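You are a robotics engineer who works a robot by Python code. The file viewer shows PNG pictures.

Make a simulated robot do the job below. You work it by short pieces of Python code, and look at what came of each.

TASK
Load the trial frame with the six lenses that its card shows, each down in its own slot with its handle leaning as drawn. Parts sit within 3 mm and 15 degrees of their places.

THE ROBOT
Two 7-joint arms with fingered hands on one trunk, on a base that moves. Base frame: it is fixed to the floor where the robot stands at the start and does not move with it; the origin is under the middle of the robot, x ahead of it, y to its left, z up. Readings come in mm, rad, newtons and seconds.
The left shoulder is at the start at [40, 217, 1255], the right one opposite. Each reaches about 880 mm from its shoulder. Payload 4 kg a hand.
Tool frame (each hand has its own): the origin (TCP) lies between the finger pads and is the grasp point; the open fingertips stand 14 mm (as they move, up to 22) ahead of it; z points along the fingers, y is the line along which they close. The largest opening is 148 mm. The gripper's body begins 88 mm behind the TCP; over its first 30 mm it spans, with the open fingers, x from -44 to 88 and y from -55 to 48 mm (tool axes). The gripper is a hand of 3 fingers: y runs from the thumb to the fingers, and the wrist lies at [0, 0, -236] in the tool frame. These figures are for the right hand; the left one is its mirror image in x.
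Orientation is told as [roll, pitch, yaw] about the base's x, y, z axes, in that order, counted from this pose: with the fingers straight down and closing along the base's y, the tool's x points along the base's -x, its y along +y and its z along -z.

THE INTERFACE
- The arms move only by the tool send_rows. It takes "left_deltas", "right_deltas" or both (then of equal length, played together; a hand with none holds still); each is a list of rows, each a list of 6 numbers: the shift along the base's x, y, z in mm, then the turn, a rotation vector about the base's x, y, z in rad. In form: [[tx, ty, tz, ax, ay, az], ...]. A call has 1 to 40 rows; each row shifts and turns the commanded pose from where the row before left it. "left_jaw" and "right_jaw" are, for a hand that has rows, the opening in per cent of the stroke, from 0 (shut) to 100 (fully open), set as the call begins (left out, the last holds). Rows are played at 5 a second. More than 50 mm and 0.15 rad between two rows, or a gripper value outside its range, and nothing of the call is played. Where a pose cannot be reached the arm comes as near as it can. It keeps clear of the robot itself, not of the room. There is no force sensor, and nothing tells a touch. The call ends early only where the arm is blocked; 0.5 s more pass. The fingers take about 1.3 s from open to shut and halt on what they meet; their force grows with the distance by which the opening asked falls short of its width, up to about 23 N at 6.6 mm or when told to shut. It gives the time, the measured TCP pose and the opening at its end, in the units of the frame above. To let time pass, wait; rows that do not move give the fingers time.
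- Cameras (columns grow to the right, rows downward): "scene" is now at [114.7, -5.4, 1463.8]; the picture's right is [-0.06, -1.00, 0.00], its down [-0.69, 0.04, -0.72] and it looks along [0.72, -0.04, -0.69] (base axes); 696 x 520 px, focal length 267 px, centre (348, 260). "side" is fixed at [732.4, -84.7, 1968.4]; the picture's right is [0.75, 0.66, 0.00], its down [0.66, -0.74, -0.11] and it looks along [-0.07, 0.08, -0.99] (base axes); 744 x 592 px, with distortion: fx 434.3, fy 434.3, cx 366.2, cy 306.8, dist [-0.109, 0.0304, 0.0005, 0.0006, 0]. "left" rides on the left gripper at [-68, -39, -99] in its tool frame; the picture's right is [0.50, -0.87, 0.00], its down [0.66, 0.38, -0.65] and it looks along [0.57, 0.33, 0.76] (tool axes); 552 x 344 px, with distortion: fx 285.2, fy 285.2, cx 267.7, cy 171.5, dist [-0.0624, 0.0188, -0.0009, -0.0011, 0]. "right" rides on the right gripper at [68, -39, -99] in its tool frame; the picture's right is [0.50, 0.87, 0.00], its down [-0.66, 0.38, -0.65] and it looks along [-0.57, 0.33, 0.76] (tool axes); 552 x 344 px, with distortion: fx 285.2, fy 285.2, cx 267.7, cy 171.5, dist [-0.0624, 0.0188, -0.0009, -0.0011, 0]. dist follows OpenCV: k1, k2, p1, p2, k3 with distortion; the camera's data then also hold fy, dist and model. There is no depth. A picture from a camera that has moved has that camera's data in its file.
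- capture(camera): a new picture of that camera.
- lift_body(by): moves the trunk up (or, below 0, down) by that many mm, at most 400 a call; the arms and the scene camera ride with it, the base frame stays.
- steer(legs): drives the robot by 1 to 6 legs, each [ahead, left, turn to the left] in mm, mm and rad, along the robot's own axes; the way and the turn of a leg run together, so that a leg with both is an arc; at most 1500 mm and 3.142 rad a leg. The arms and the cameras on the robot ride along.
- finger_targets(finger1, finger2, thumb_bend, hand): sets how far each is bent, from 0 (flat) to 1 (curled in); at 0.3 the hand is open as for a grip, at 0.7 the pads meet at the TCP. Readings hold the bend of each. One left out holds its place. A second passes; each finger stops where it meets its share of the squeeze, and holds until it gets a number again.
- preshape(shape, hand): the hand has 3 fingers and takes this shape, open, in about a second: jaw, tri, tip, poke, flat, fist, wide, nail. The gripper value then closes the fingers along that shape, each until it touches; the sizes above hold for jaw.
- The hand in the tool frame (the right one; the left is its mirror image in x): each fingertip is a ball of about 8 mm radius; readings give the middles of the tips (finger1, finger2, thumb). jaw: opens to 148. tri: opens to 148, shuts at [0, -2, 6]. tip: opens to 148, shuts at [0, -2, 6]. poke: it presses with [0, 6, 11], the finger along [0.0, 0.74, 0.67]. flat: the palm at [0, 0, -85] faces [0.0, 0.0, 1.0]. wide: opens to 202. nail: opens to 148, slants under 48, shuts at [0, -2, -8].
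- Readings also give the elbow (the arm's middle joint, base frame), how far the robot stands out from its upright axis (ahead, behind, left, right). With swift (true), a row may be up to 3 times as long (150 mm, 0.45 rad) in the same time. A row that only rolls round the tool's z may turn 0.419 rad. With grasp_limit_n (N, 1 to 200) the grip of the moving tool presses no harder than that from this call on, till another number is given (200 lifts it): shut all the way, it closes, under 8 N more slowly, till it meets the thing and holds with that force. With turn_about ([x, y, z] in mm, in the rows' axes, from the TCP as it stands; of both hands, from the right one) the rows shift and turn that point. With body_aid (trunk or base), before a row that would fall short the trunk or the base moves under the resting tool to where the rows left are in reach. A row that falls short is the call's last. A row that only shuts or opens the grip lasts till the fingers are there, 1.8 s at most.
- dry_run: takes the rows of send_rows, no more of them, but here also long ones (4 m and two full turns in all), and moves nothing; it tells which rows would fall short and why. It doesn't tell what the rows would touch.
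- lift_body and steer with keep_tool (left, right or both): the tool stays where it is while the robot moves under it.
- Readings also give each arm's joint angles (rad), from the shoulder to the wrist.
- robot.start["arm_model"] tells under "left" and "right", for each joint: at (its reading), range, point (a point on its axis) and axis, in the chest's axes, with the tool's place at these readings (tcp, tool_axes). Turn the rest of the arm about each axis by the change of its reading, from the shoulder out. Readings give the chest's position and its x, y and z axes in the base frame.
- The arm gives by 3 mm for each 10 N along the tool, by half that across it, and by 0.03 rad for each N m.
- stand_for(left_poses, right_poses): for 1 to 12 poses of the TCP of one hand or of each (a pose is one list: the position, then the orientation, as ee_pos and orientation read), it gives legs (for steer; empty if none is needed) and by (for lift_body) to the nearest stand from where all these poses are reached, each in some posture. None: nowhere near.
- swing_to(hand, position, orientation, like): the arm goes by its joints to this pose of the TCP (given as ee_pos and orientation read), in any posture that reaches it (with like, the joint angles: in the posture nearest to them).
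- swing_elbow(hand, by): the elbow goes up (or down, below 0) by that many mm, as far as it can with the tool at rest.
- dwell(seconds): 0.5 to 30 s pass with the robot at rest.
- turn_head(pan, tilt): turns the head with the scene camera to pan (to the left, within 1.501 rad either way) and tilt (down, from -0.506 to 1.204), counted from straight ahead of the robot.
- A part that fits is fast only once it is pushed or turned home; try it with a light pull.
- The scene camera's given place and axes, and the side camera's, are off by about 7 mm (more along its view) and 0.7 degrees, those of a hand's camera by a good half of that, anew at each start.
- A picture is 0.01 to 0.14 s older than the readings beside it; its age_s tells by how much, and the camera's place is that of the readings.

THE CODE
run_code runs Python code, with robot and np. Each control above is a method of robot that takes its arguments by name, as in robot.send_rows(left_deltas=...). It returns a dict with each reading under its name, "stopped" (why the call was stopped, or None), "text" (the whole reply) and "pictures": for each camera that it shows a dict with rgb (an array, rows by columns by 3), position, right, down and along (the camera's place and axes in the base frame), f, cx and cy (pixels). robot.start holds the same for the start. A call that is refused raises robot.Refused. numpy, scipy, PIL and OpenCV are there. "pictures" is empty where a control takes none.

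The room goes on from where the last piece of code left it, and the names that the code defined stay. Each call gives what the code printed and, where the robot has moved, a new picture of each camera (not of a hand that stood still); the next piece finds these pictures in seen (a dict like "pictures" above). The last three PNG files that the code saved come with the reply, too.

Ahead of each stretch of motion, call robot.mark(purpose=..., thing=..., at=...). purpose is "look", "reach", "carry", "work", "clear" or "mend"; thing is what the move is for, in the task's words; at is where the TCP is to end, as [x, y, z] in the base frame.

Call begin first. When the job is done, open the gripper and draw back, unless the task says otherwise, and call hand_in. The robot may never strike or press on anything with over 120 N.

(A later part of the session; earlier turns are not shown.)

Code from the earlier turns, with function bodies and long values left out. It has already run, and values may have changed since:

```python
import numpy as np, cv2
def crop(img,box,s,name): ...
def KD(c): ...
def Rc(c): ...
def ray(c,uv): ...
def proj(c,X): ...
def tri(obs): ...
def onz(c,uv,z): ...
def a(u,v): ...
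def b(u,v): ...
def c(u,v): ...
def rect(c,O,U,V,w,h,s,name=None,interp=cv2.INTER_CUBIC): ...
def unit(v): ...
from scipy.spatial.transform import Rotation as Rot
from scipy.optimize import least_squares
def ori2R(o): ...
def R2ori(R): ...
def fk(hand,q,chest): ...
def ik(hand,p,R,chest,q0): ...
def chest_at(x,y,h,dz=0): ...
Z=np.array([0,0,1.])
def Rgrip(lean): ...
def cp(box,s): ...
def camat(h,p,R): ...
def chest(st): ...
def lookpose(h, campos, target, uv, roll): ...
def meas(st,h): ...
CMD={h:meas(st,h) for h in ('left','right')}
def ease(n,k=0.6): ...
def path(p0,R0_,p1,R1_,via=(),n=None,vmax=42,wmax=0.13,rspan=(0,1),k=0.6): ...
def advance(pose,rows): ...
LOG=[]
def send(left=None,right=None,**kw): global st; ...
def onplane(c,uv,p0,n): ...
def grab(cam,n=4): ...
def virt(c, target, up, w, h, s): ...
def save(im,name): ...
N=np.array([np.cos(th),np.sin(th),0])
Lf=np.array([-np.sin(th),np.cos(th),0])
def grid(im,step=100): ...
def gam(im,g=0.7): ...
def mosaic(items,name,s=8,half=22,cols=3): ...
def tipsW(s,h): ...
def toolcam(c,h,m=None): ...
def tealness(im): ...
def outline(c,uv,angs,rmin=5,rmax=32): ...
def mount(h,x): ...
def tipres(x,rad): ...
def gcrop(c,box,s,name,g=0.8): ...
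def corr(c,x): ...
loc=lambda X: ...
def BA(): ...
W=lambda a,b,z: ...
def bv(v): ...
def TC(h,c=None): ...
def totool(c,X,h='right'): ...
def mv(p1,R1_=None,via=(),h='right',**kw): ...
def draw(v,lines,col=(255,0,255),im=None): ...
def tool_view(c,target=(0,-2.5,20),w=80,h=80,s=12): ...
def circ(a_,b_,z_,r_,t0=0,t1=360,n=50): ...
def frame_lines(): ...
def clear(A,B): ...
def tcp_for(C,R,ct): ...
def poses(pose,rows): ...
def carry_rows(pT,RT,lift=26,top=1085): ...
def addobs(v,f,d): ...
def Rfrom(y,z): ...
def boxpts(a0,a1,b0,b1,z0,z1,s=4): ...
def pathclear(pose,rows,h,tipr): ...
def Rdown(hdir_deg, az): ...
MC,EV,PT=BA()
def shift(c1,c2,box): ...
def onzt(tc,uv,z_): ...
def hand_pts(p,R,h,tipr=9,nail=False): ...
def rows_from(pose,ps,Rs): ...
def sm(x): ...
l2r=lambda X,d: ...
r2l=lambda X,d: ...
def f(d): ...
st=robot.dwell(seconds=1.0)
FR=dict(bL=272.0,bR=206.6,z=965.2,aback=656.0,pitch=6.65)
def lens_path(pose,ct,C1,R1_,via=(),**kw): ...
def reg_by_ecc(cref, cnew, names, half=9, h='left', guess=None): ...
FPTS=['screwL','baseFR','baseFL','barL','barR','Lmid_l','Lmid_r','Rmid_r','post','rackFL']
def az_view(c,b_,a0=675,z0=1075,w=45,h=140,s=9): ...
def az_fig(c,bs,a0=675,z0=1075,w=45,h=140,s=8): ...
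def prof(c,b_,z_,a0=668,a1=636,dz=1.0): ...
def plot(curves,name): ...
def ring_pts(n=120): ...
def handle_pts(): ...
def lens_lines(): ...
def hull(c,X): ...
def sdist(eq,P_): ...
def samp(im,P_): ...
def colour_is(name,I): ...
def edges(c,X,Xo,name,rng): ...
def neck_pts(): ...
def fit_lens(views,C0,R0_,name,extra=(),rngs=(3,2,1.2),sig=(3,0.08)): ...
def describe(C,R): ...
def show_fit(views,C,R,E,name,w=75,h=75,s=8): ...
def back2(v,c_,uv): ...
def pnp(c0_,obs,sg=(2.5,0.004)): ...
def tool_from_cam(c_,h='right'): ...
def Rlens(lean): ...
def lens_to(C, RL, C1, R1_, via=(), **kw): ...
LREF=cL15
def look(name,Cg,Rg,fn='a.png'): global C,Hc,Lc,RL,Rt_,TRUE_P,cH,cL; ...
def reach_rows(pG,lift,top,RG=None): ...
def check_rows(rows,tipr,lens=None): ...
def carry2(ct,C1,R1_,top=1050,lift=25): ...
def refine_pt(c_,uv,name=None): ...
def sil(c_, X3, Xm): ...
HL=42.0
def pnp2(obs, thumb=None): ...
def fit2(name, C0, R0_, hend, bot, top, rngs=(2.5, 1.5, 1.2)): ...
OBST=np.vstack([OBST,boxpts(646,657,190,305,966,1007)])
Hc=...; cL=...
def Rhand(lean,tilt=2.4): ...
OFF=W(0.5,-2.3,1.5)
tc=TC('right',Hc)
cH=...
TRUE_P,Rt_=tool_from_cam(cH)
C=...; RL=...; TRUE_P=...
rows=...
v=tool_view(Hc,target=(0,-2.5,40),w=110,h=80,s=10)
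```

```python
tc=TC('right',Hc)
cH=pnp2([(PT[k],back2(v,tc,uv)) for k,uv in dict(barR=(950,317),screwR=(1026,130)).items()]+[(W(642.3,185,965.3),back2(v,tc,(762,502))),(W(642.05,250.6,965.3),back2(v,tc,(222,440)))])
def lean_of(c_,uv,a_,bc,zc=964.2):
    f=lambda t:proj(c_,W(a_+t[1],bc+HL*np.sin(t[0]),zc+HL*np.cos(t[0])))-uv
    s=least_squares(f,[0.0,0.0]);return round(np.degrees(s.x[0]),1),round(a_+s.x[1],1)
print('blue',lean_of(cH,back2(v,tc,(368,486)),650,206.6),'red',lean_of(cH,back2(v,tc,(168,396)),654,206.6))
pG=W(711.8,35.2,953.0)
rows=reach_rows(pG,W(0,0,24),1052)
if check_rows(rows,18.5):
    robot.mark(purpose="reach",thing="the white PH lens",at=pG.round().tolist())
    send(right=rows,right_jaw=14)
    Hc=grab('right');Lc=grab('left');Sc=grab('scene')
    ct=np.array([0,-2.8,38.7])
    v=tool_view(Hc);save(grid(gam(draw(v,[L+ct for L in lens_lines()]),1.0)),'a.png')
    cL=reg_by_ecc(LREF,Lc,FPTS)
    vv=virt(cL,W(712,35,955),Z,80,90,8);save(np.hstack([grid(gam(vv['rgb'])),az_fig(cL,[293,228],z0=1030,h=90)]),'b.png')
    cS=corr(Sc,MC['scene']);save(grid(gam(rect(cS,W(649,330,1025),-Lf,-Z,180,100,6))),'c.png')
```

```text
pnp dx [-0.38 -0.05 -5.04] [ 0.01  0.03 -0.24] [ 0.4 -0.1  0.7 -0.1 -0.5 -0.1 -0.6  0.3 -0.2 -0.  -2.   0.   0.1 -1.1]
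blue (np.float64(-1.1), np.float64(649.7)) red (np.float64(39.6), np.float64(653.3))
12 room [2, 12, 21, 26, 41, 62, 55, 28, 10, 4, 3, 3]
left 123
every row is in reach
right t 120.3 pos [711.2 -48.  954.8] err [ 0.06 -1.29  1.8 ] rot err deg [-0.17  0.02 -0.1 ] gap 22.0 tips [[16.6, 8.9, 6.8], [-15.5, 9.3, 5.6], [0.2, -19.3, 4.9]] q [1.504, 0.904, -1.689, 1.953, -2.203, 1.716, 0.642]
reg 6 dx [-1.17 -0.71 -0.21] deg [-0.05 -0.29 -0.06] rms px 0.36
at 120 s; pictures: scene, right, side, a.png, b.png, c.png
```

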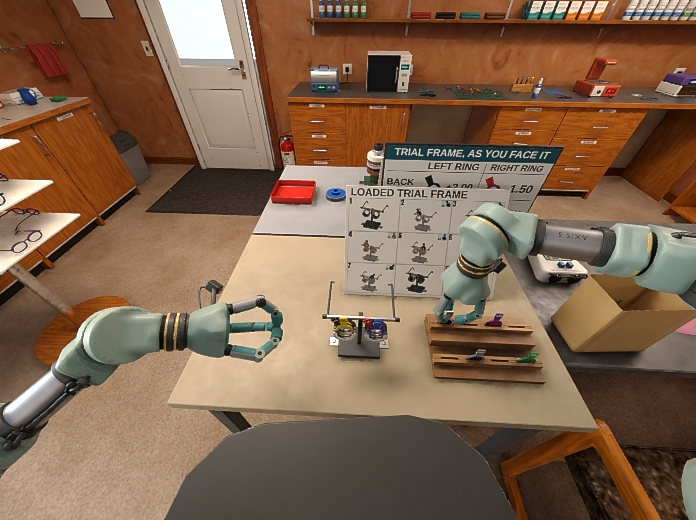

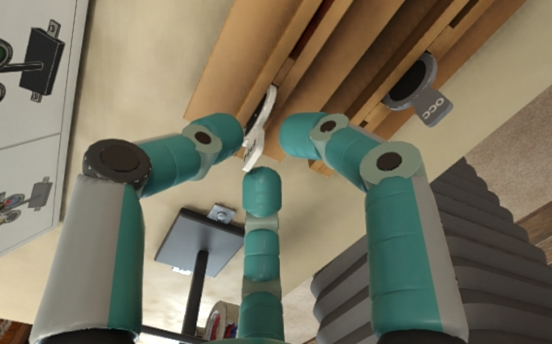

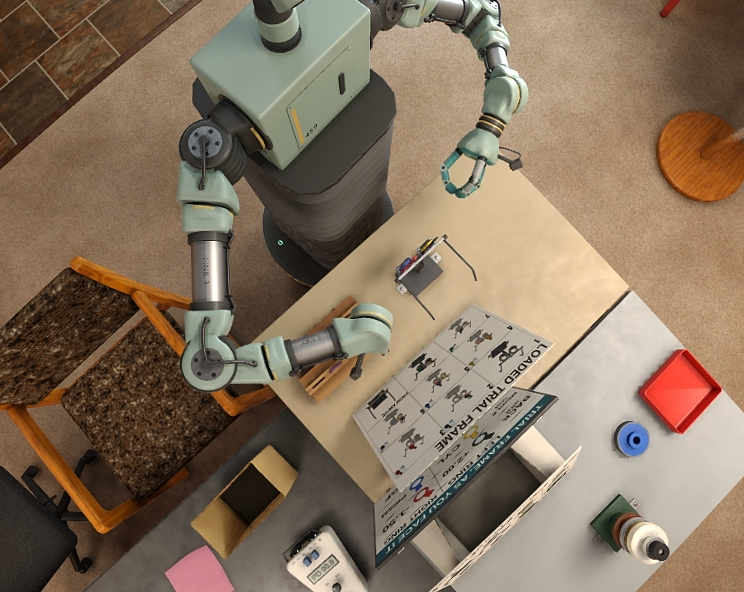

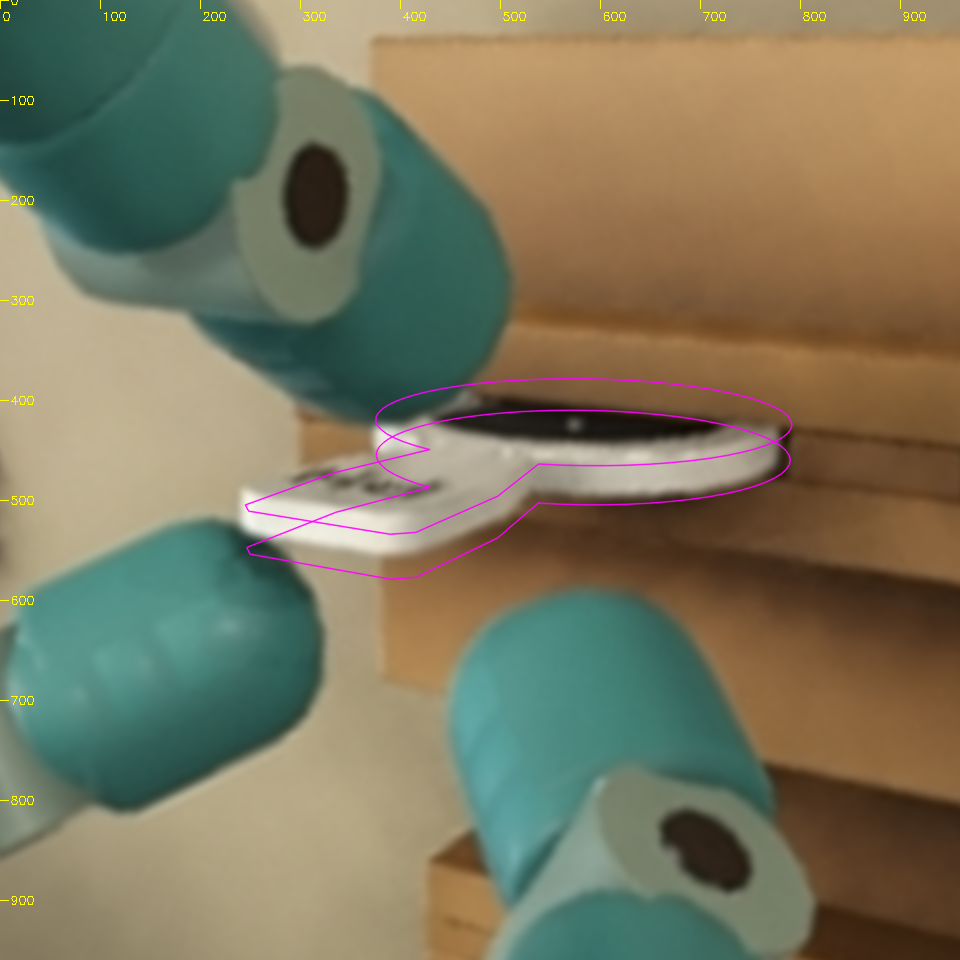

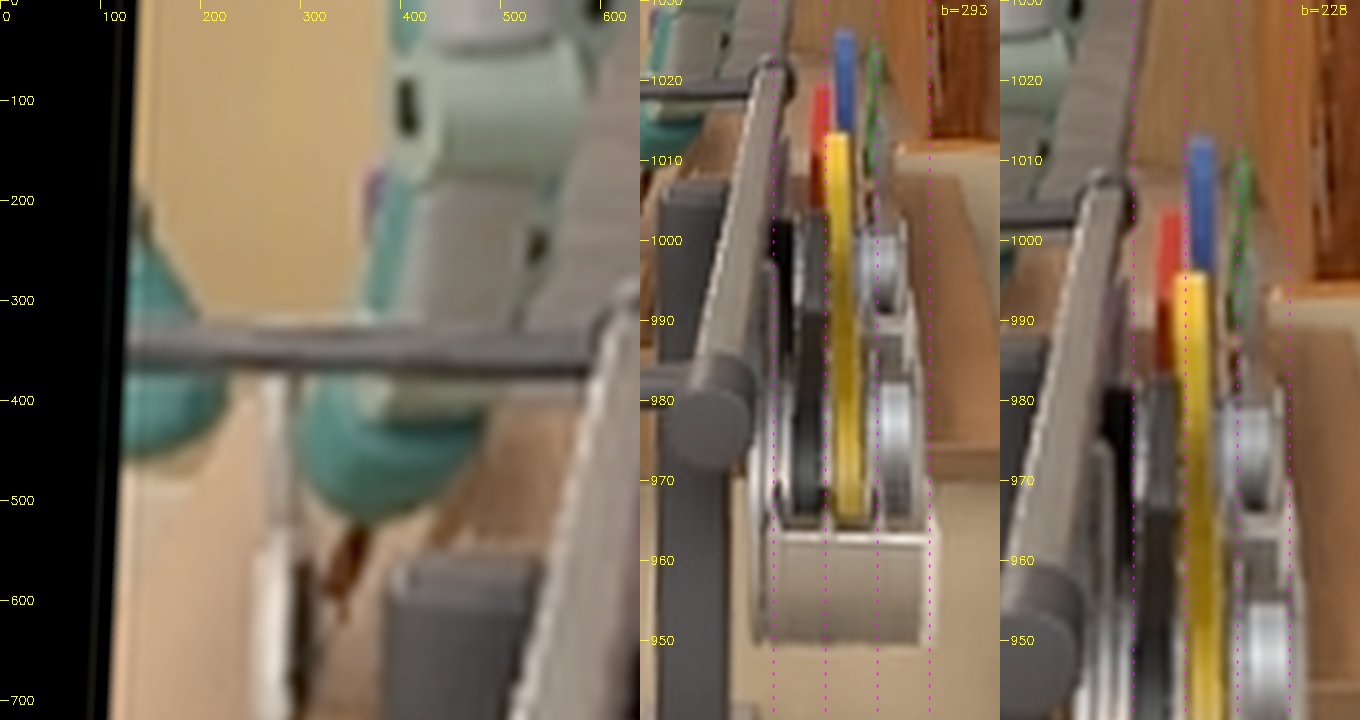

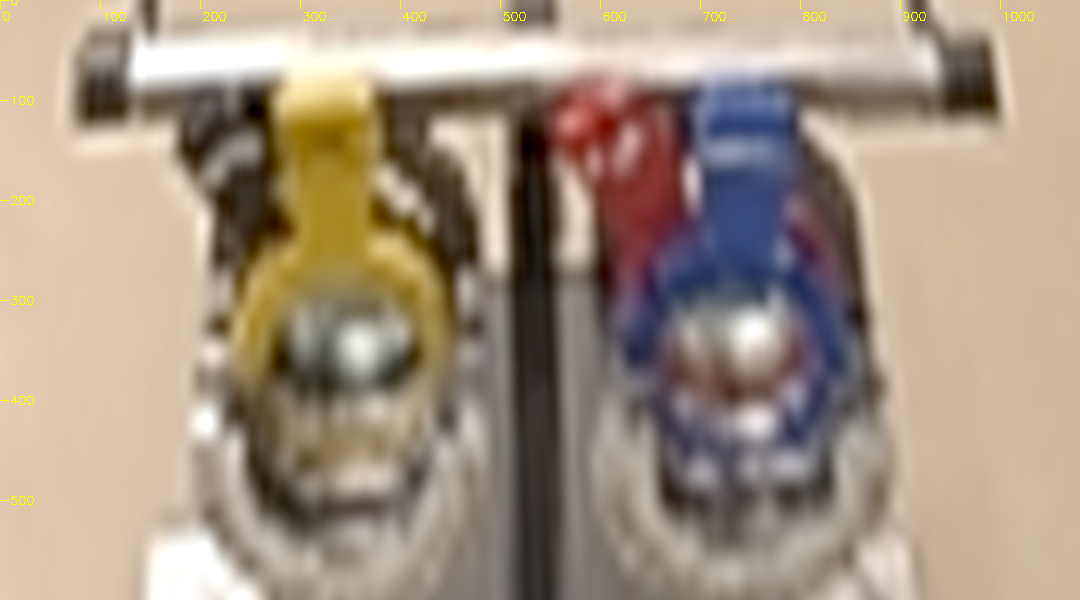

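```python
robot.mark(purpose='reach',thing='white PH lens',at=[float(x) for x in CMD['right'][0]])
send(right=np.array([np.r_[W(0.8,0,0),0,0,0]]),right_jaw=0,grasp_limit_n=6)
Hc=grab('right');v=tool_view(Hc,target=(0,-2.5,30),w=110,h=90,s=9);save(v['rgb'],'a.png')
print(st['right_finger_gap'],st['right_fingertips'])
```

```text
right t 121.9 pos [711.3 -47.1 953.6] err [-0.63 -0.3   0.6 ] rot err deg [-0.16  0.08 -0.1 ] gap 6.7 tips [[7.2, 4.3, 5.5], [-7.4, 3.4, 5.0], [0.3, -10.7, 4.9]] q [1.506, 0.902, -1.689, 1.95, -2.201, 1.717, 0.639]
6.7 [[7.2, 4.3, 5.5], [-7.4, 3.4, 5.0], [0.3, -10.7, 4.9]]
at 122 s; pictures: scene, right, side, a.png
```

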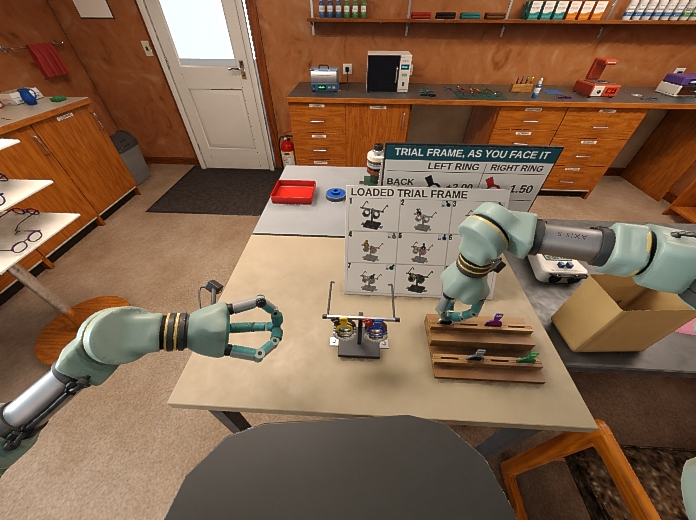

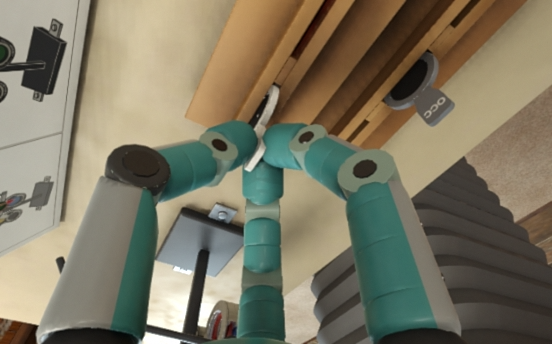

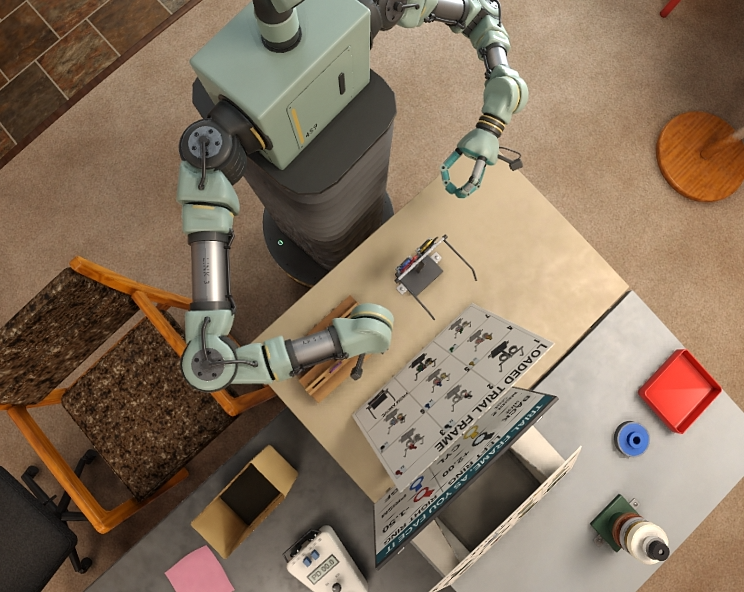

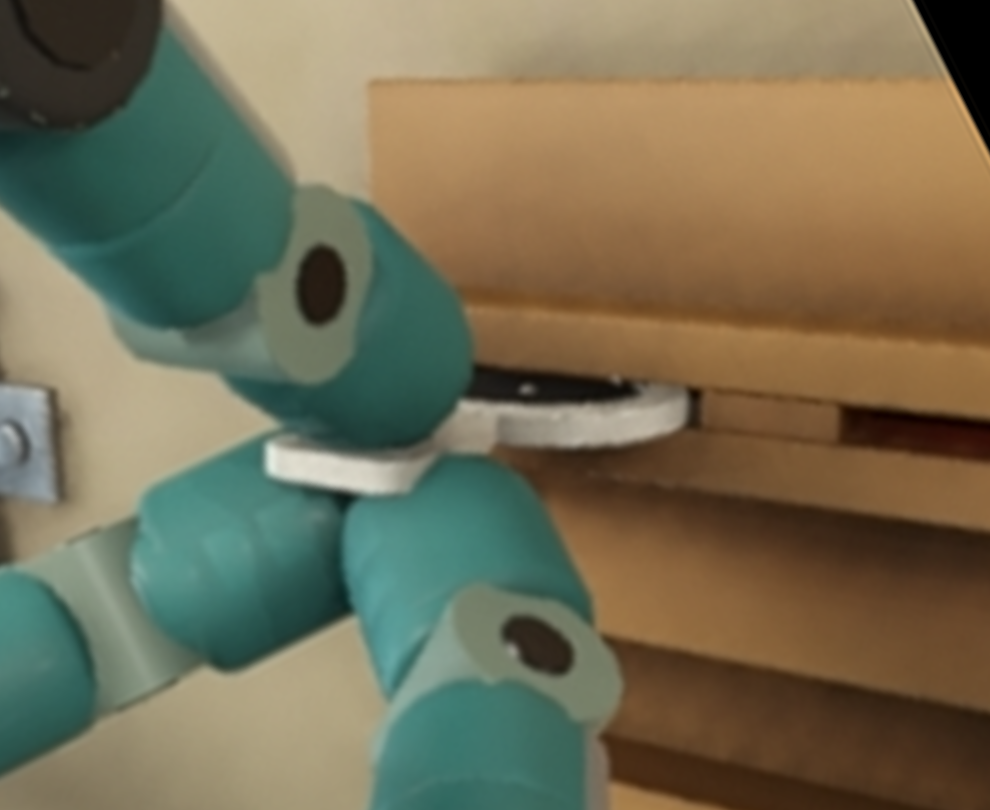

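```python
for s_ in LOG[-22:]:
    print(s_['t'],s_['right_finger_gap'],s_['right_fingertips'],np.round(loc(np.array(s_['right_ee_pos'])),1) if 'right_ee_pos' in s_ else '')
print(FR,OFF,ct)
print(OBST.shape)
```

```text
72.7 21.2 [[15.7, 8.9, 5.8], [-16.0, 8.5, 5.9], [0.2, -18.2, 5.7]] [712.  -22.6 951.2]
74.2 5.4 [[6.8, 5.2, 4.9], [-6.0, 5.2, 5.0], [-0.2, -10.2, 5.3]] [712.2 -21.2 949.4]
78.6 4.8 [[8.5, 5.2, 4.6], [-6.9, 3.4, 5.2], [-0.2, -10.2, 5.3]] [ 649.5  225.1 1029.1]
80.2 4.8 [[8.5, 5.2, 4.6], [-6.9, 3.4, 5.2], [-0.2, -10.2, 5.3]] [ 652.   221.9 1008.3]
81.0 4.9 [[8.5, 5.2, 4.6], [-6.9, 3.4, 5.2], [-0.2, -10.2, 5.3]] [ 651.   222.3 1007.2]
82.5 13.3 [[11.2, 6.7, 5.4], [-9.9, 6.5, 5.4], [0.8, -13.1, 5.1]] [ 651.5  223.  1007.4]
85.1 21.7 [[15.3, 9.4, 5.4], [-14.9, 9.0, 4.9], [-1.2, -23.8, 7.4]] [ 641.5  212.4 1005.8]
87.0 20.2 [[15.3, 9.4, 5.4], [-14.9, 9.0, 4.9], [0.2, -18.5, 6.5]] [ 635.1  198.1 1012.3]
88.5 20.2 [[15.3, 9.4, 5.4], [-14.9, 9.0, 4.9], [0.2, -18.5, 6.5]] [ 635.5  216.3 1009.3]
93.2 20.2 [[15.3, 9.4, 5.4], [-14.9, 9.0, 4.9], [0.2, -18.5, 6.5]] [ 712.9 -131.4  954.5]
93.9 20.2 [[15.3, 9.4, 5.4], [-14.9, 9.0, 4.9], [0.2, -18.5, 6.5]] [ 710.  -132.4  955.6]
95.1 3.3 [[6.7, 4.9, 4.6], [-6.3, 5.8, 5.0], [-0.3, -10.5, 5.6]] [ 710.2 -132.5  955.4]
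101.2 3.7 [[6.5, 5.3, 5.0], [-6.3, 5.8, 5.0], [-0.3, -10.5, 5.6]] [ 643.5  273.  1032.5]
103.2 3.7 [[6.5, 5.3, 5.0], [-6.3, 5.8, 5.0], [-0.3, -10.5, 5.6]] [ 646.2  275.9 1009.8]
104.3 15.2 [[12.1, 6.9, 5.8], [-13.0, 6.6, 5.9], [0.5, -14.8, 5.7]] [ 646.3  276.1 1009.5]
108.3 22.4 [[16.9, 9.5, 6.2], [-15.8, 9.8, 6.0], [0.6, -20.0, 6.2]] [634.4  34.2 930.2]
109.6 6.1 [[6.9, 4.6, 5.0], [-7.3, 4.8, 5.5], [0.6, -9.6, 4.8]] [634.5  34.1 930.2]
114.1 7.0 [[5.3, 4.3, 4.3], [-7.8, 3.9, 4.2], [-0.1, -10.5, 4.9]] [ 642.   206.9 1035.8]
115.8 7.0 [[5.3, 4.3, 4.3], [-7.8, 3.9, 4.2], [-0.1, -10.5, 4.9]] [ 645.7  208.5 1007.4]
116.7 14.1 [[13.5, 7.7, 6.4], [-13.2, 7.3, 6.4], [-0.2, -15.1, 5.1]] [ 645.5  208.5 1007.3]
120.3 22.0 [[16.6, 8.9, 6.8], [-15.5, 9.3, 5.6], [0.2, -19.3, 4.9]] [712.   33.9 954.8]
121.9 6.7 [[7.2, 4.3, 5.5], [-7.4, 3.4, 5.0], [0.3, -10.7, 4.9]] [712.   34.8 953.6]
{'bL': 272.0, 'bR': 206.6, 'z': 965.2, 'aback': 655.1, 'pitch': 6.5} [ 0.23 -2.34  1.5 ] [ 0.  -2.8 38.7]
(5553, 4)
at 122 s; pictures: none, as the robot has not moved
```

```python
def lens_obst(a_,bc,lean,zc=964.2):
    o=[];R=Rlens(lean);C_=W(a_,bc,zc)
    for x in np.arange(-5.85,5.9,1.3):
        for z in np.arange(-(HL-1.65),-17,1.3): o.append([*(C_+R@np.array([x,0,z])),1.65])
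    for t in np.linspace(0,2*np.pi,80): o.append([*(C_+R@np.array([17.35*np.sin(t),0,17.35*np.cos(t)])),1.65])
    return np.array(o)
LO={'black':lens_obst(655.1,272,35.5),'red':lens_obst(655.4,206.6,37),'yellow':lens_obst(648.55,272,2),'blue':lens_obst(648.85,206.6,-1)}
OFF=W(0.8,-2.8,1);ct=np.array([-0.5,-0.8,39.3])
C1=W(639.5,271.5,996)
rows=carry2(ct,C1-OFF,Rhand(-34),1050)
print(check_rows(rows,11,ct))
P_=poses(CMD['right'],rows)
ALL=np.vstack(list(LO.values()))
print([round(clear(hand_pts(p+OFF,R,'right',11),ALL)) for p,R in P_])
print([np.round(loc(p+OFF+R@ct)).tolist() for p,R in P_])
# final pose clearances
for lean in(-30,-32,-34,-36,-38):
  for zc in(968,965):
    R=Rhand(lean);p=W(642.05,272,zc)-R@ct
    for tr in(11,14):
        H=hand_pts(p,R,'right',tr)
        print(lean,zc,tr,{k:round(clear(H,v_),1) for k,v_ in LO.items()},round(clear(H,OBST),1))
```

```text
18 room [-17, -17, -17, -18, -9, 11, 34, 54, 69, 48, 36, 24, 19, 15, 8, -3, -12, -12]
left 103
every row is in reach
True
[115, 117, 121, 125, 129, 134, 139, 138, 126, 105, 87, 72, 59, 51, 45, 39, 24, 15]
[[714.0, 33.0, 920.0], [714.0, 33.0, 928.0], [714.0, 33.0, 940.0], [714.0, 33.0, 950.0], [714.0, 33.0, 966.0], [714.0, 35.0, 986.0], [712.0, 41.0, 1009.0], [706.0, 59.0, 1029.0], [697.0, 86.0, 1039.0], [688.0, 115.0, 1044.0], [678.0, 146.0, 1046.0], [669.0, 176.0, 1046.0], [660.0, 204.0, 1045.0], [651.0, 230.0, 1041.0], [645.0, 252.0, 1034.0], [641.0, 267.0, 1021.0], [640.0, 271.0, 1007.0], [640.0, 271.0, 996.0]]
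-30 968 11 {'black': np.float64(10.5), 'red': np.float64(7.7), 'yellow': np.float64(2.6), 'blue': np.float64(14.2)} -8.1
-30 968 14 {'black': np.float64(10.2), 'red': np.float64(7.8), 'yellow': np.float64(3.5), 'blue': np.float64(14.7)} -8.7
-30 965 11 {'black': np.float64(7.9), 'red': np.float64(6.1), 'yellow': np.float64(2.5), 'blue': np.float64(14.2)} -7.8
-30 965 14 {'black': np.float64(7.6), 'red': np.float64(6.3), 'yellow': np.float64(3.4), 'blue': np.float64(14.7)} -8.1
-32 968 11 {'black': np.float64(10.4), 'red': np.float64(6.2), 'yellow': np.float64(3.6), 'blue': np.float64(13.7)} -7.9
-32 968 14 {'black': np.float64(10.1), 'red': np.float64(6.4), 'yellow': np.float64(4.5), 'blue': np.float64(14.2)} -7.8
-32 965 11 {'black': np.float64(7.9), 'red': np.float64(4.6), 'yellow': np.float64(3.5), 'blue': np.float64(13.7)} -7.8
-32 965 14 {'black': np.float64(7.6), 'red': np.float64(4.8), 'yellow': np.float64(4.4), 'blue': np.float64(14.2)} -8.1
-34 968 11 {'black': np.float64(10.3), 'red': np.float64(4.8), 'yellow': np.float64(4.6), 'blue': np.float64(13.2)} -7.4
-34 968 14 {'black': np.float64(10.1), 'red': np.float64(5.0), 'yellow': np.float64(5.4), 'blue': np.float64(13.9)} -6.8
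-34 965 11 {'black': np.float64(7.9), 'red': np.float64(3.0), 'yellow': np.float64(4.5), 'blue': np.float64(13.2)} -7.2
-34 965 14 {'black': np.float64(7.5), 'red': np.float64(3.4), 'yellow': np.float64(5.3), 'blue': np.float64(13.9)} -7.1
-36 968 11 {'black': np.float64(10.3), 'red': np.float64(3.3), 'yellow': np.float64(5.6), 'blue': np.float64(12.8)} -7.9
-36 968 14 {'black': np.float64(10.0), 'red': np.float64(3.5), 'yellow': np.float64(6.2), 'blue': np.float64(13.6)} -7.0
-36 965 11 {'black': np.float64(7.9), 'red': np.float64(1.5), 'yellow': np.float64(5.4), 'blue': np.float64(12.8)} -7.9
-36 965 14 {'black': np.float64(7.5), 'red': np.float64(2.0), 'yellow': np.float64(6.2), 'blue': np.float64(13.6)} -7.4
-38 968 11 {'black': np.float64(10.2), 'red': np.float64(1.9), 'yellow': np.float64(6.3), 'blue': np.float64(12.4)} -7.7
-38 968 14 {'black': np.float64(9.9), 'red': np.float64(2.1), 'yellow': np.float64(6.7), 'blue': np.float64(13.3)} -7.8
-38 965 11 {'black': np.float64(7.8), 'red': np.float64(-0.1), 'yellow': np.float64(6.3), 'blue': np.float64(12.4)} -8.4
-38 965 14 {'black': np.float64(7.5), 'red': np.float64(0.6), 'yellow': np.float64(6.6), 'blue': np.float64(13.3)} -7.1
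at 122 s; pictures: scene, side
```

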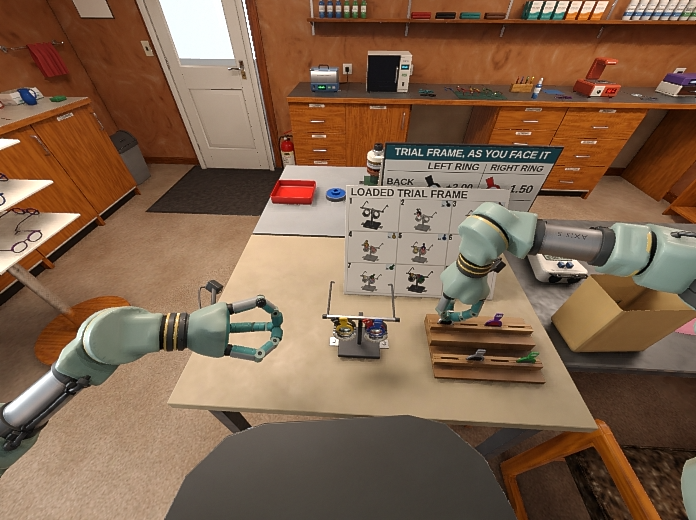

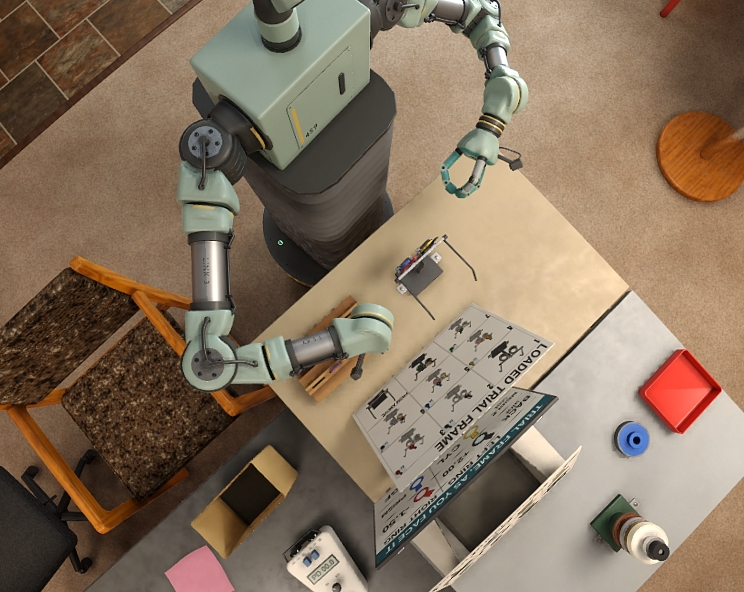

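```python
C1=W(637.8,271.5,996)
rows=carry2(ct,C1-OFF,Rhand(-33),1052)
P_=poses(CMD['right'],rows)
print([round(clear(np.array([[*(p+OFF+R@(ct+np.array([17.35*np.sin(t),0,17.35*np.cos(t)]))),1.65] for t in np.linspace(0,6.3,60)]),ALL)) for p,R in P_])
assert check_rows(rows,11,ct)
robot.mark(purpose='carry',thing='white PH lens to the left front slot',at=[float(x) for x in (W(642,272,968)-Rhand(-33)@ct-OFF)])
send(right=rows)
look('white',None,None)
print(loc(TRUE_P),loc(TRUE_P-meas(st,'right')[0]))
save(az_fig(cL,[272,262,250],z0=1050,h=105),'a.png')
v=tool_view(Hc,target=(0,-2.5,40),w=110,h=80,s=10);save(v['rgb'],'b.png')
save(Lc['rgb'],'c.png')
```

```text
[153, 151, 149, 148, 147, 147, 145, 134, 111, 83, 57, 35, 23, 22, 14, 6, 7, 7]
18 room [-17, -17, -17, -18, -9, 12, 35, 56, 70, 50, 38, 26, 21, 17, 10, -2, -10, -10]
left 103
every row is in reach
right t 126.0 pos [ 660.2  177.7 1028.3] err [ 0.86 -0.33  0.67] rot err deg [-0.28  0.07  0.1 ] gap 5.3 tips [[6.3, 2.8, 5.4], [-7.0, 2.9, 4.7], [0.0, -12.3, 7.1]] q [1.302, 0.716, -1.33, 2.257, -2.157, 1.393, 1.236]
reg 6 dx [-1.21 -1.22  0.54] deg [-0.06 -0.27  0.08] rms px 0.18
[ 635.89  252.3  1028.62] [0.44 0.02 0.32]
at 126 s; pictures: scene, right, side, a.png, b.png, c.png
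```

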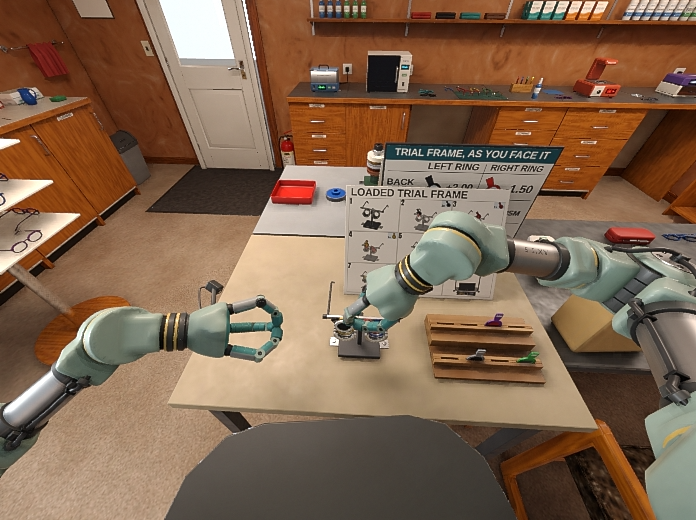

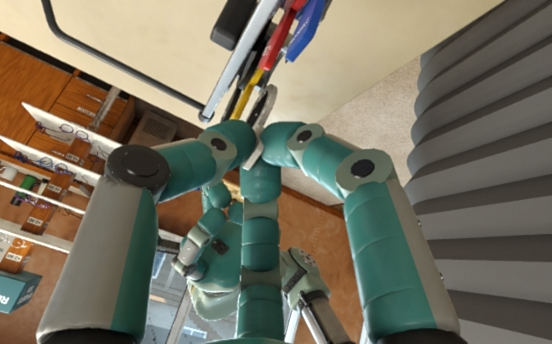

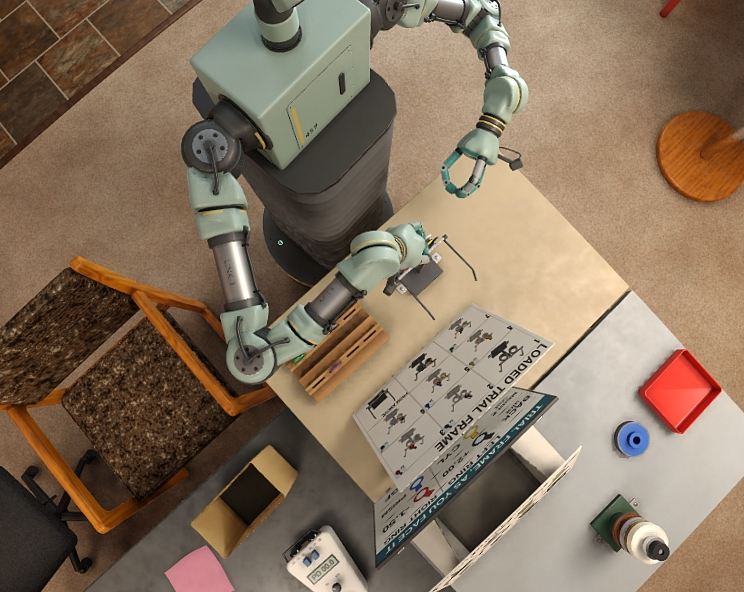

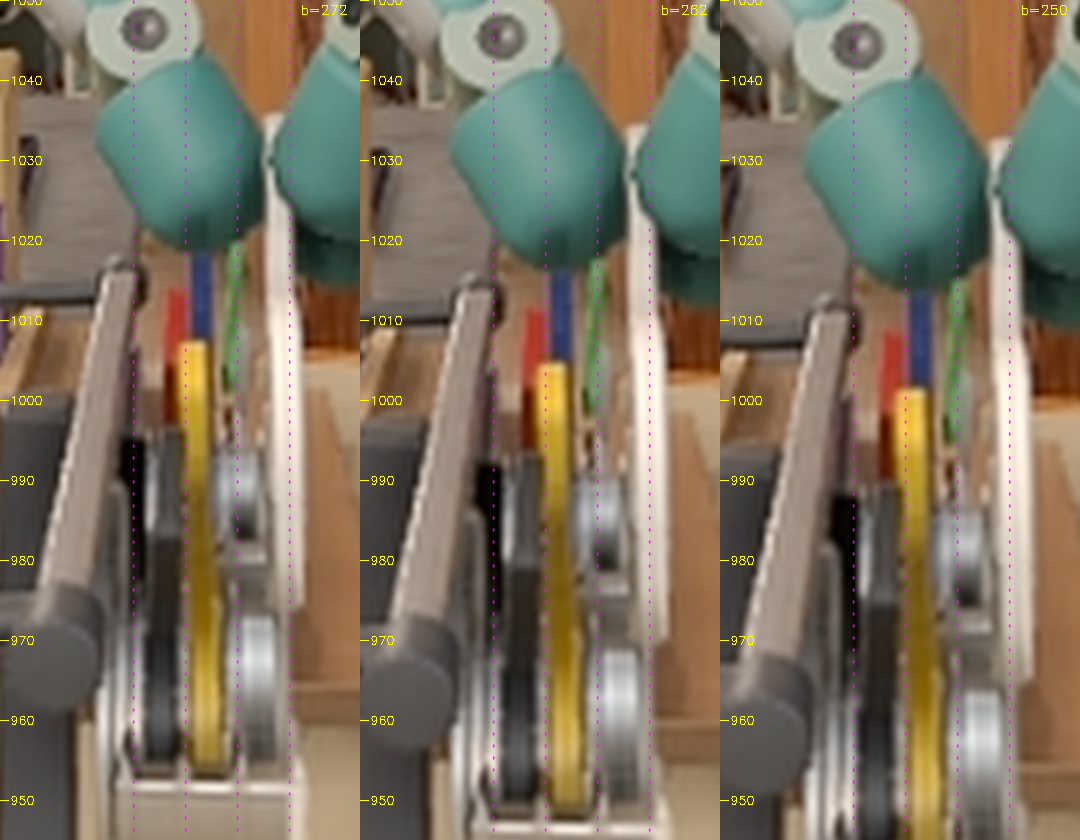

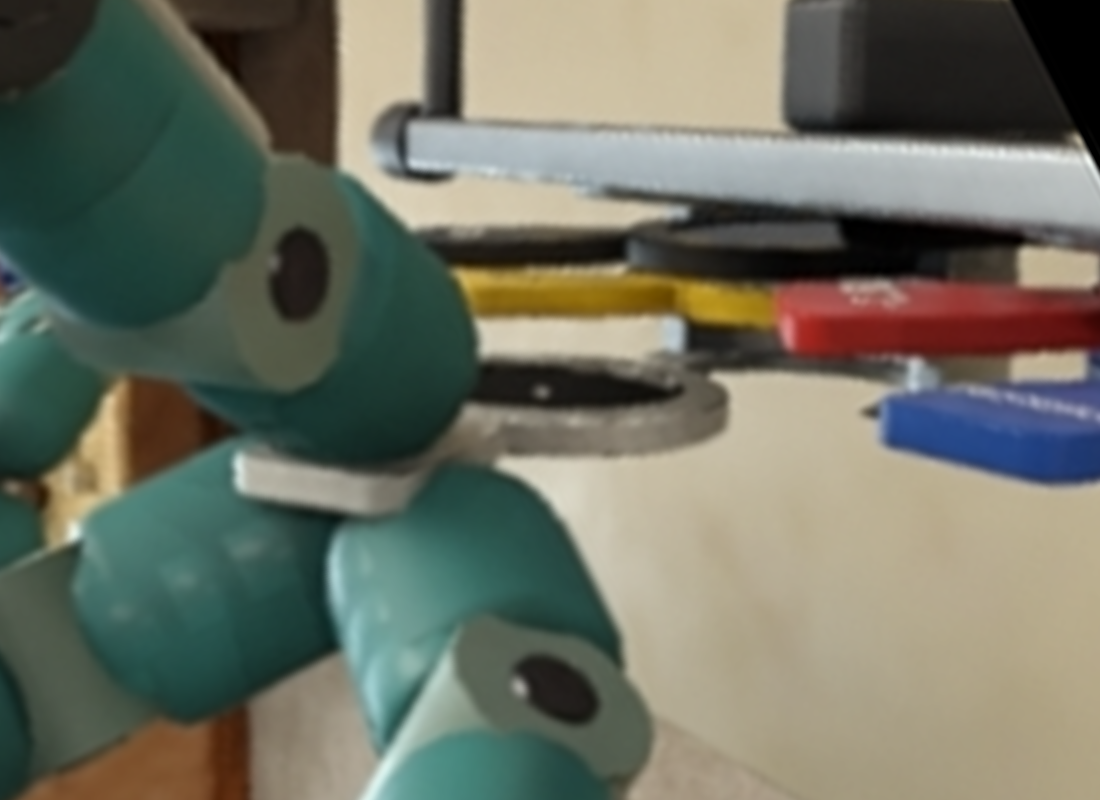

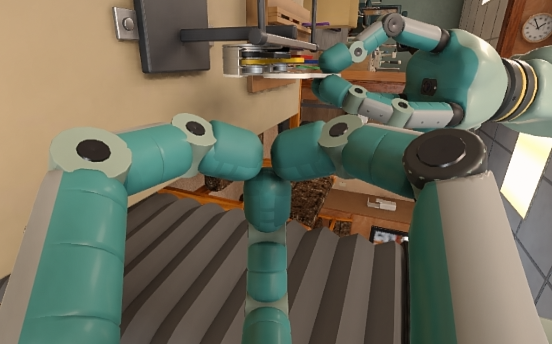

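```python
tc=TC('right',Hc)
def fwd2(v,c_,tc,X):
    uv=proj(c_,X);return proj(v,tc['position']+100*ray(tc,uv))
cand={'barL':PT['barL'],'Fl':W(642.05,293.6,965.3),'Fr':W(642.05,250.6,965.3),'Ml':W(648.55,293.6,965.3),'Mr':W(648.55,250.6,965.3),'Br':W(655.1,250.6,965.3),'post':PT['post'],
      'blue_top':W(648.85,206.6-0.7,964.2+HL),'red_top':W(655.4,206.6+HL*np.sin(np.radians(36)),964.2+HL*np.cos(np.radians(36)))}
im=v['rgb'].copy()
for k,X in cand.items():
    u=fwd2(v,cH,tc,X);print(k,u.round());cv2.circle(im,tuple(int(x) for x in u),4,(255,0,255),1);cv2.putText(im,k,(int(u[0])+5,int(u[1])-5),0,0.4,(255,0,255),1)
save(im,'a.png')
```

```text
barL [420. 144.]
Fl [681. 335.]
Fr [938. 394.]
Ml [683. 281.]
Mr [942. 328.]
Br [946. 260.]
post [845.  52.]
blue_top [971. 458.]
red_top [808. 296.]
at 126 s; pictures: a.png
```

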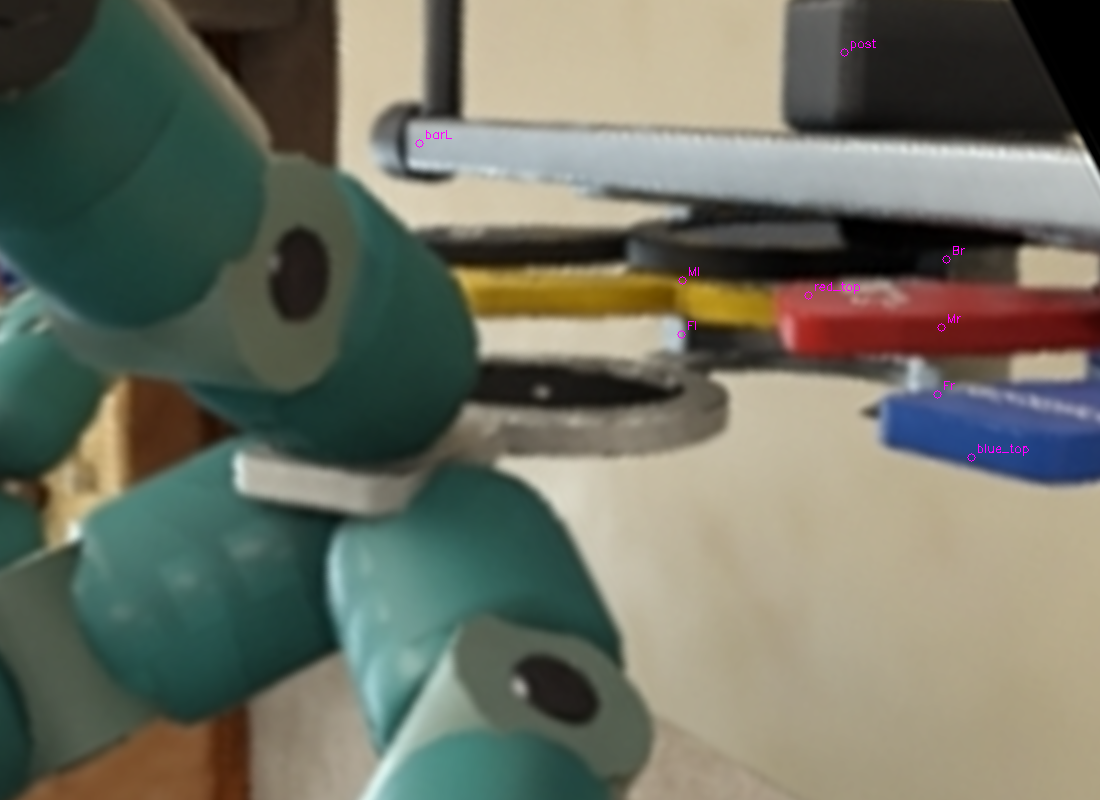

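```python
cH=pnp2([(PT['barL'],back2(v,tc,(400,141))),(cand['Fl'],back2(v,tc,(675,333))),(cand['Fr'],back2(v,tc,(924,383))),(PT['post'],back2(v,tc,(825,58)))])
TRUE_P,Rt_=tool_from_cam(cH);print(loc(TRUE_P),loc(TRUE_P-CMD['right'][0]))
C0=TRUE_P+Rt_@ct;R0=Rlens(-28)
C,RL,TRUE_P=fit2('white',C0,R0,back2(v,tc,(312,486)),W(637.9,272,974.1),W(640.0,250,1032.9))
print(loc(TRUE_P),'ct',Rt_.T@(C-TRUE_P))
```

```text
pnp dx [ 0.39 -0.67 -1.83] [ 0.04 -0.11 -0.22] [ 2.4 -2.9 -1.1  1.6  2.   2.1 -1.5 -1.   0.2 -0.3 -0.7  0.2 -0.5 -1. ]
[ 636.12  250.29 1028.52] [ 1.56 -2.22  0.89]
edges [51, 2, 0, 4] slide [-0.22 -1.65]
lens centre [638.95 270.94 994.36] lean(left+) -31.3 normal.b deg -1.94 normal.z deg -2.56
[ 636.22  248.91 1029.35] ct [ 0.4  -1.31 41.41]
at 126 s; pictures: a.png
```

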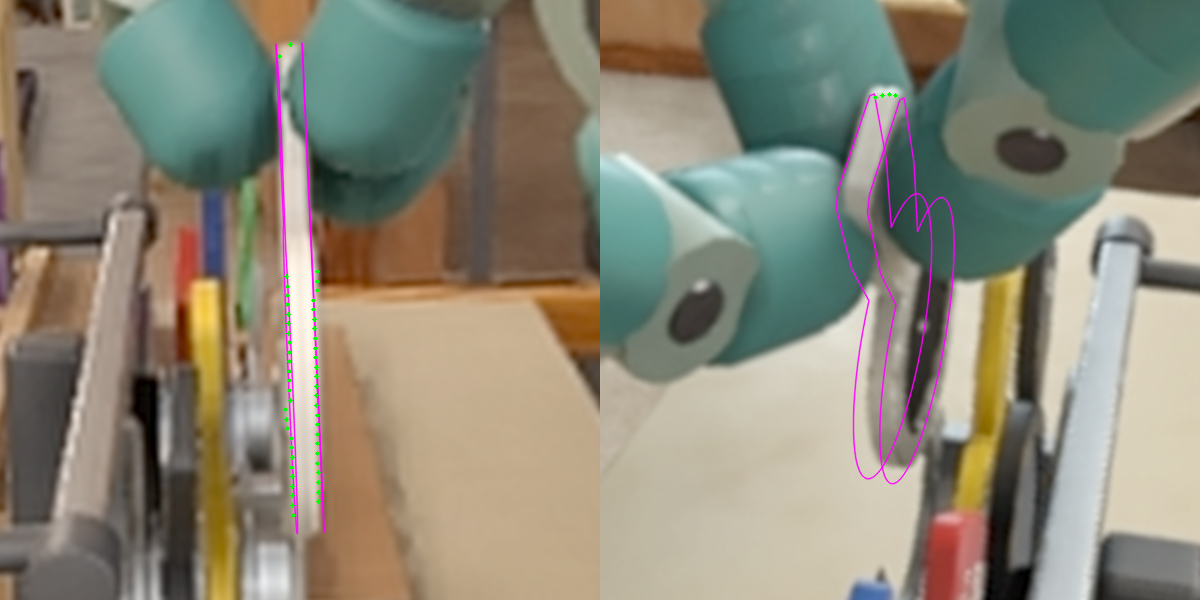

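```python
def fit3(name,C0,R0_,ptsH,outH,bot,top,rngs=(2.0,1.2),slide=(2.0,2.0)):
    x=np.zeros(8);RP_,HP_,NP_=ring_pts(),handle_pts(),neck_pts();dv=unit(C0-cH['position'])
    T=lambda x,X:C0+x[:3]+np.array(X,float)@(R0_@Rot.from_rotvec(x[3:6]).as_matrix()).T
    def cam(x): d=dict(cH);d['position']=cH['position']+N*x[6]+dv*x[7];return d
    ub,ut=proj(cL,bot)[None],proj(cL,top)[None]
    def f(x,E):
        cs=[cL,cam(x)]
        res=[sdist(hull(cs[i],T(x,Xm))[1],e)/0.8 for i,Xm,e in E if len(e)]+[x[:3]/3,x[3:6]/0.08,x[6:]/np.array(slide)]
        res+=[(proj(cs[1],T(x,X))-uv)/0.4 for X,uv in ptsH]+[sdist(hull(cL,T(x,RP_))[1],ub)/0.2,sdist(hull(cL,T(x,HP_))[1],ut)/0.2]
        if len(outH): res.append(sdist(hull(cs[1],T(x,RP_))[1],np.array(outH))/0.4)
        for P3 in(bot,top):
            n_=(R0_@Rot.from_rotvec(x[3:6]).as_matrix())[:,1];res.append([(P3-C0-x[:3])@n_/0.1])
        return np.concatenate(res)
    s=least_squares(lambda x:f(x,[]),x,x_scale=[1,1,1,.03,.03,.03,1,1]);x=s.x;print(s.fun.round(1));describe(C0+x[:3],R0_@Rot.from_rotvec(x[3:6]).as_matrix())
    for rng in rngs:
        cs=[cL,cam(x)];E=[(i,Xm,edges(cs[i],T(x,Xm),T(x,NP_),name,rng)) for i in(0,) for Xm in(RP_,HP_)]
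        s=least_squares(lambda x:f(x,E),x,loss='soft_l1',x_scale=[1,1,1,.03,.03,.03,1,1]);x=s.x
    C=C0+x[:3];R=R0_@Rot.from_rotvec(x[3:6]).as_matrix();cs=[cL,cam(x)]
    print('edges',[len(e) for _,_,e in E],'slide',x[6:]);describe(C,R)
    show_fit(cs,C,R,[(cs[i],m_,e) for i,m_,e in E],'a.png')
    return C,R,tool_from_cam(cs[1])[0]
TRUE_P,Rt_=tool_from_cam(cH)
B=lambda *uv: back2(v,tc,uv)
C,RL,TRUE_P=fit3('white',C0,R0,[([0,0,-HL],B(312,486)),([0,0,0],B(543,393))],[B(728,405),B(590,456),B(560,357),B(690,442),B(690,369)],W(637.9,272,974.1),W(640.0,250,1032.9))
print(loc(TRUE_P),'ct',Rt_.T@(C-TRUE_P))
```

```text
[ 0.2  0.4 -0.1 -0.3 -1.5  0.3 -0.6  0.4 -3.9 -1.8  1.5  2.7  1.3  1.6 -1.   0.2 -0.9 -2.2  1.7  1.7 -1.7]
lens centre [638.78 273.24 995.43] lean(left+) -35.1 normal.b deg -0.43 normal.z deg -1.88
edges [51, 2] slide [-1.13 -0.71]
lens centre [639.12 273.3  995.31] lean(left+) -34.0 normal.b deg -1.81 normal.z deg -2.32
[ 635.13  249.69 1028.88] ct [-1.7  -2.57 41.12]
at 126 s; pictures: a.png
```

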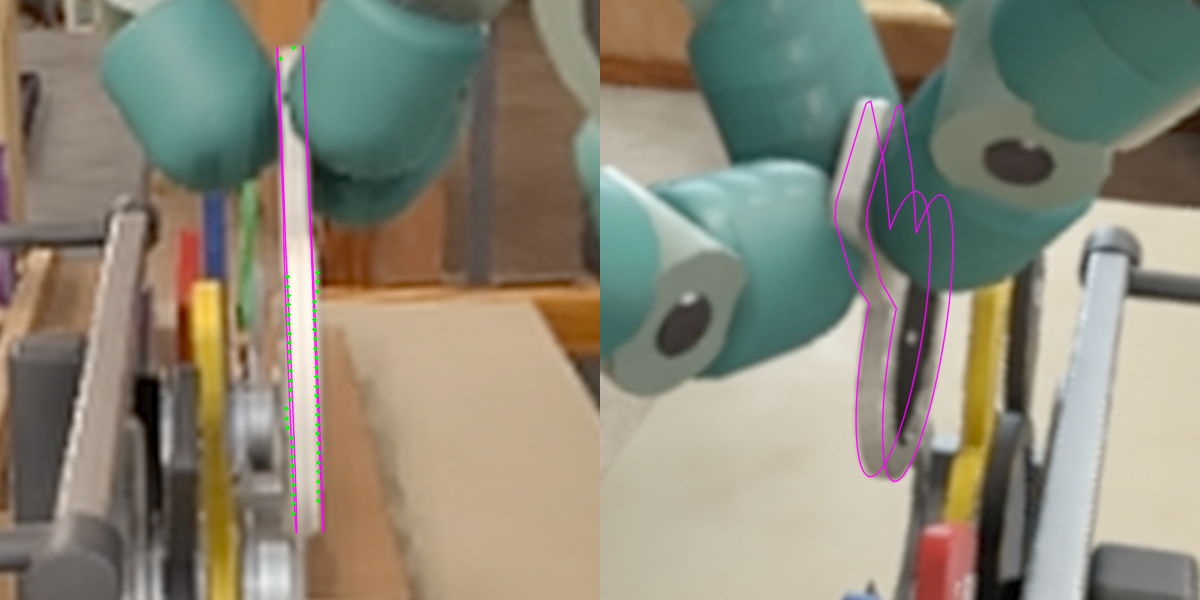

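```python
print(loc(cL['position']),loc(cH['position']))
ims=[]
for b_ in(291,272,253):
    im=az_view(cL,b_,650,1040,20,75,14).copy()
    for a_ in range(632,650,2):
        x=int((650-a_)*14);cv2.line(im,(x,0),(x,8),(255,255,0),1);cv2.putText(im,str(a_%100),(x-7,20),0,0.33,(255,255,0),1)
    for z_ in range(970,1040,10):
        y=int((1040-z_)*14);cv2.line(im,(0,y),(8,y),(255,255,0),1);cv2.putText(im,str(z_),(10,y+4),0,0.4,(255,255,0),1)
    ims.append(im)
save(np.hstack(ims),'a.png')
v2=tool_view(Hc,target=(-1,-2.5,25),w=75,h=40,s=18);save(v2['rgb'],'b.png')
```

```text
[ 648.43  495.19 1067.53] [ 670.3   135.13 1076.87]
at 126 s; pictures: a.png, b.png
```

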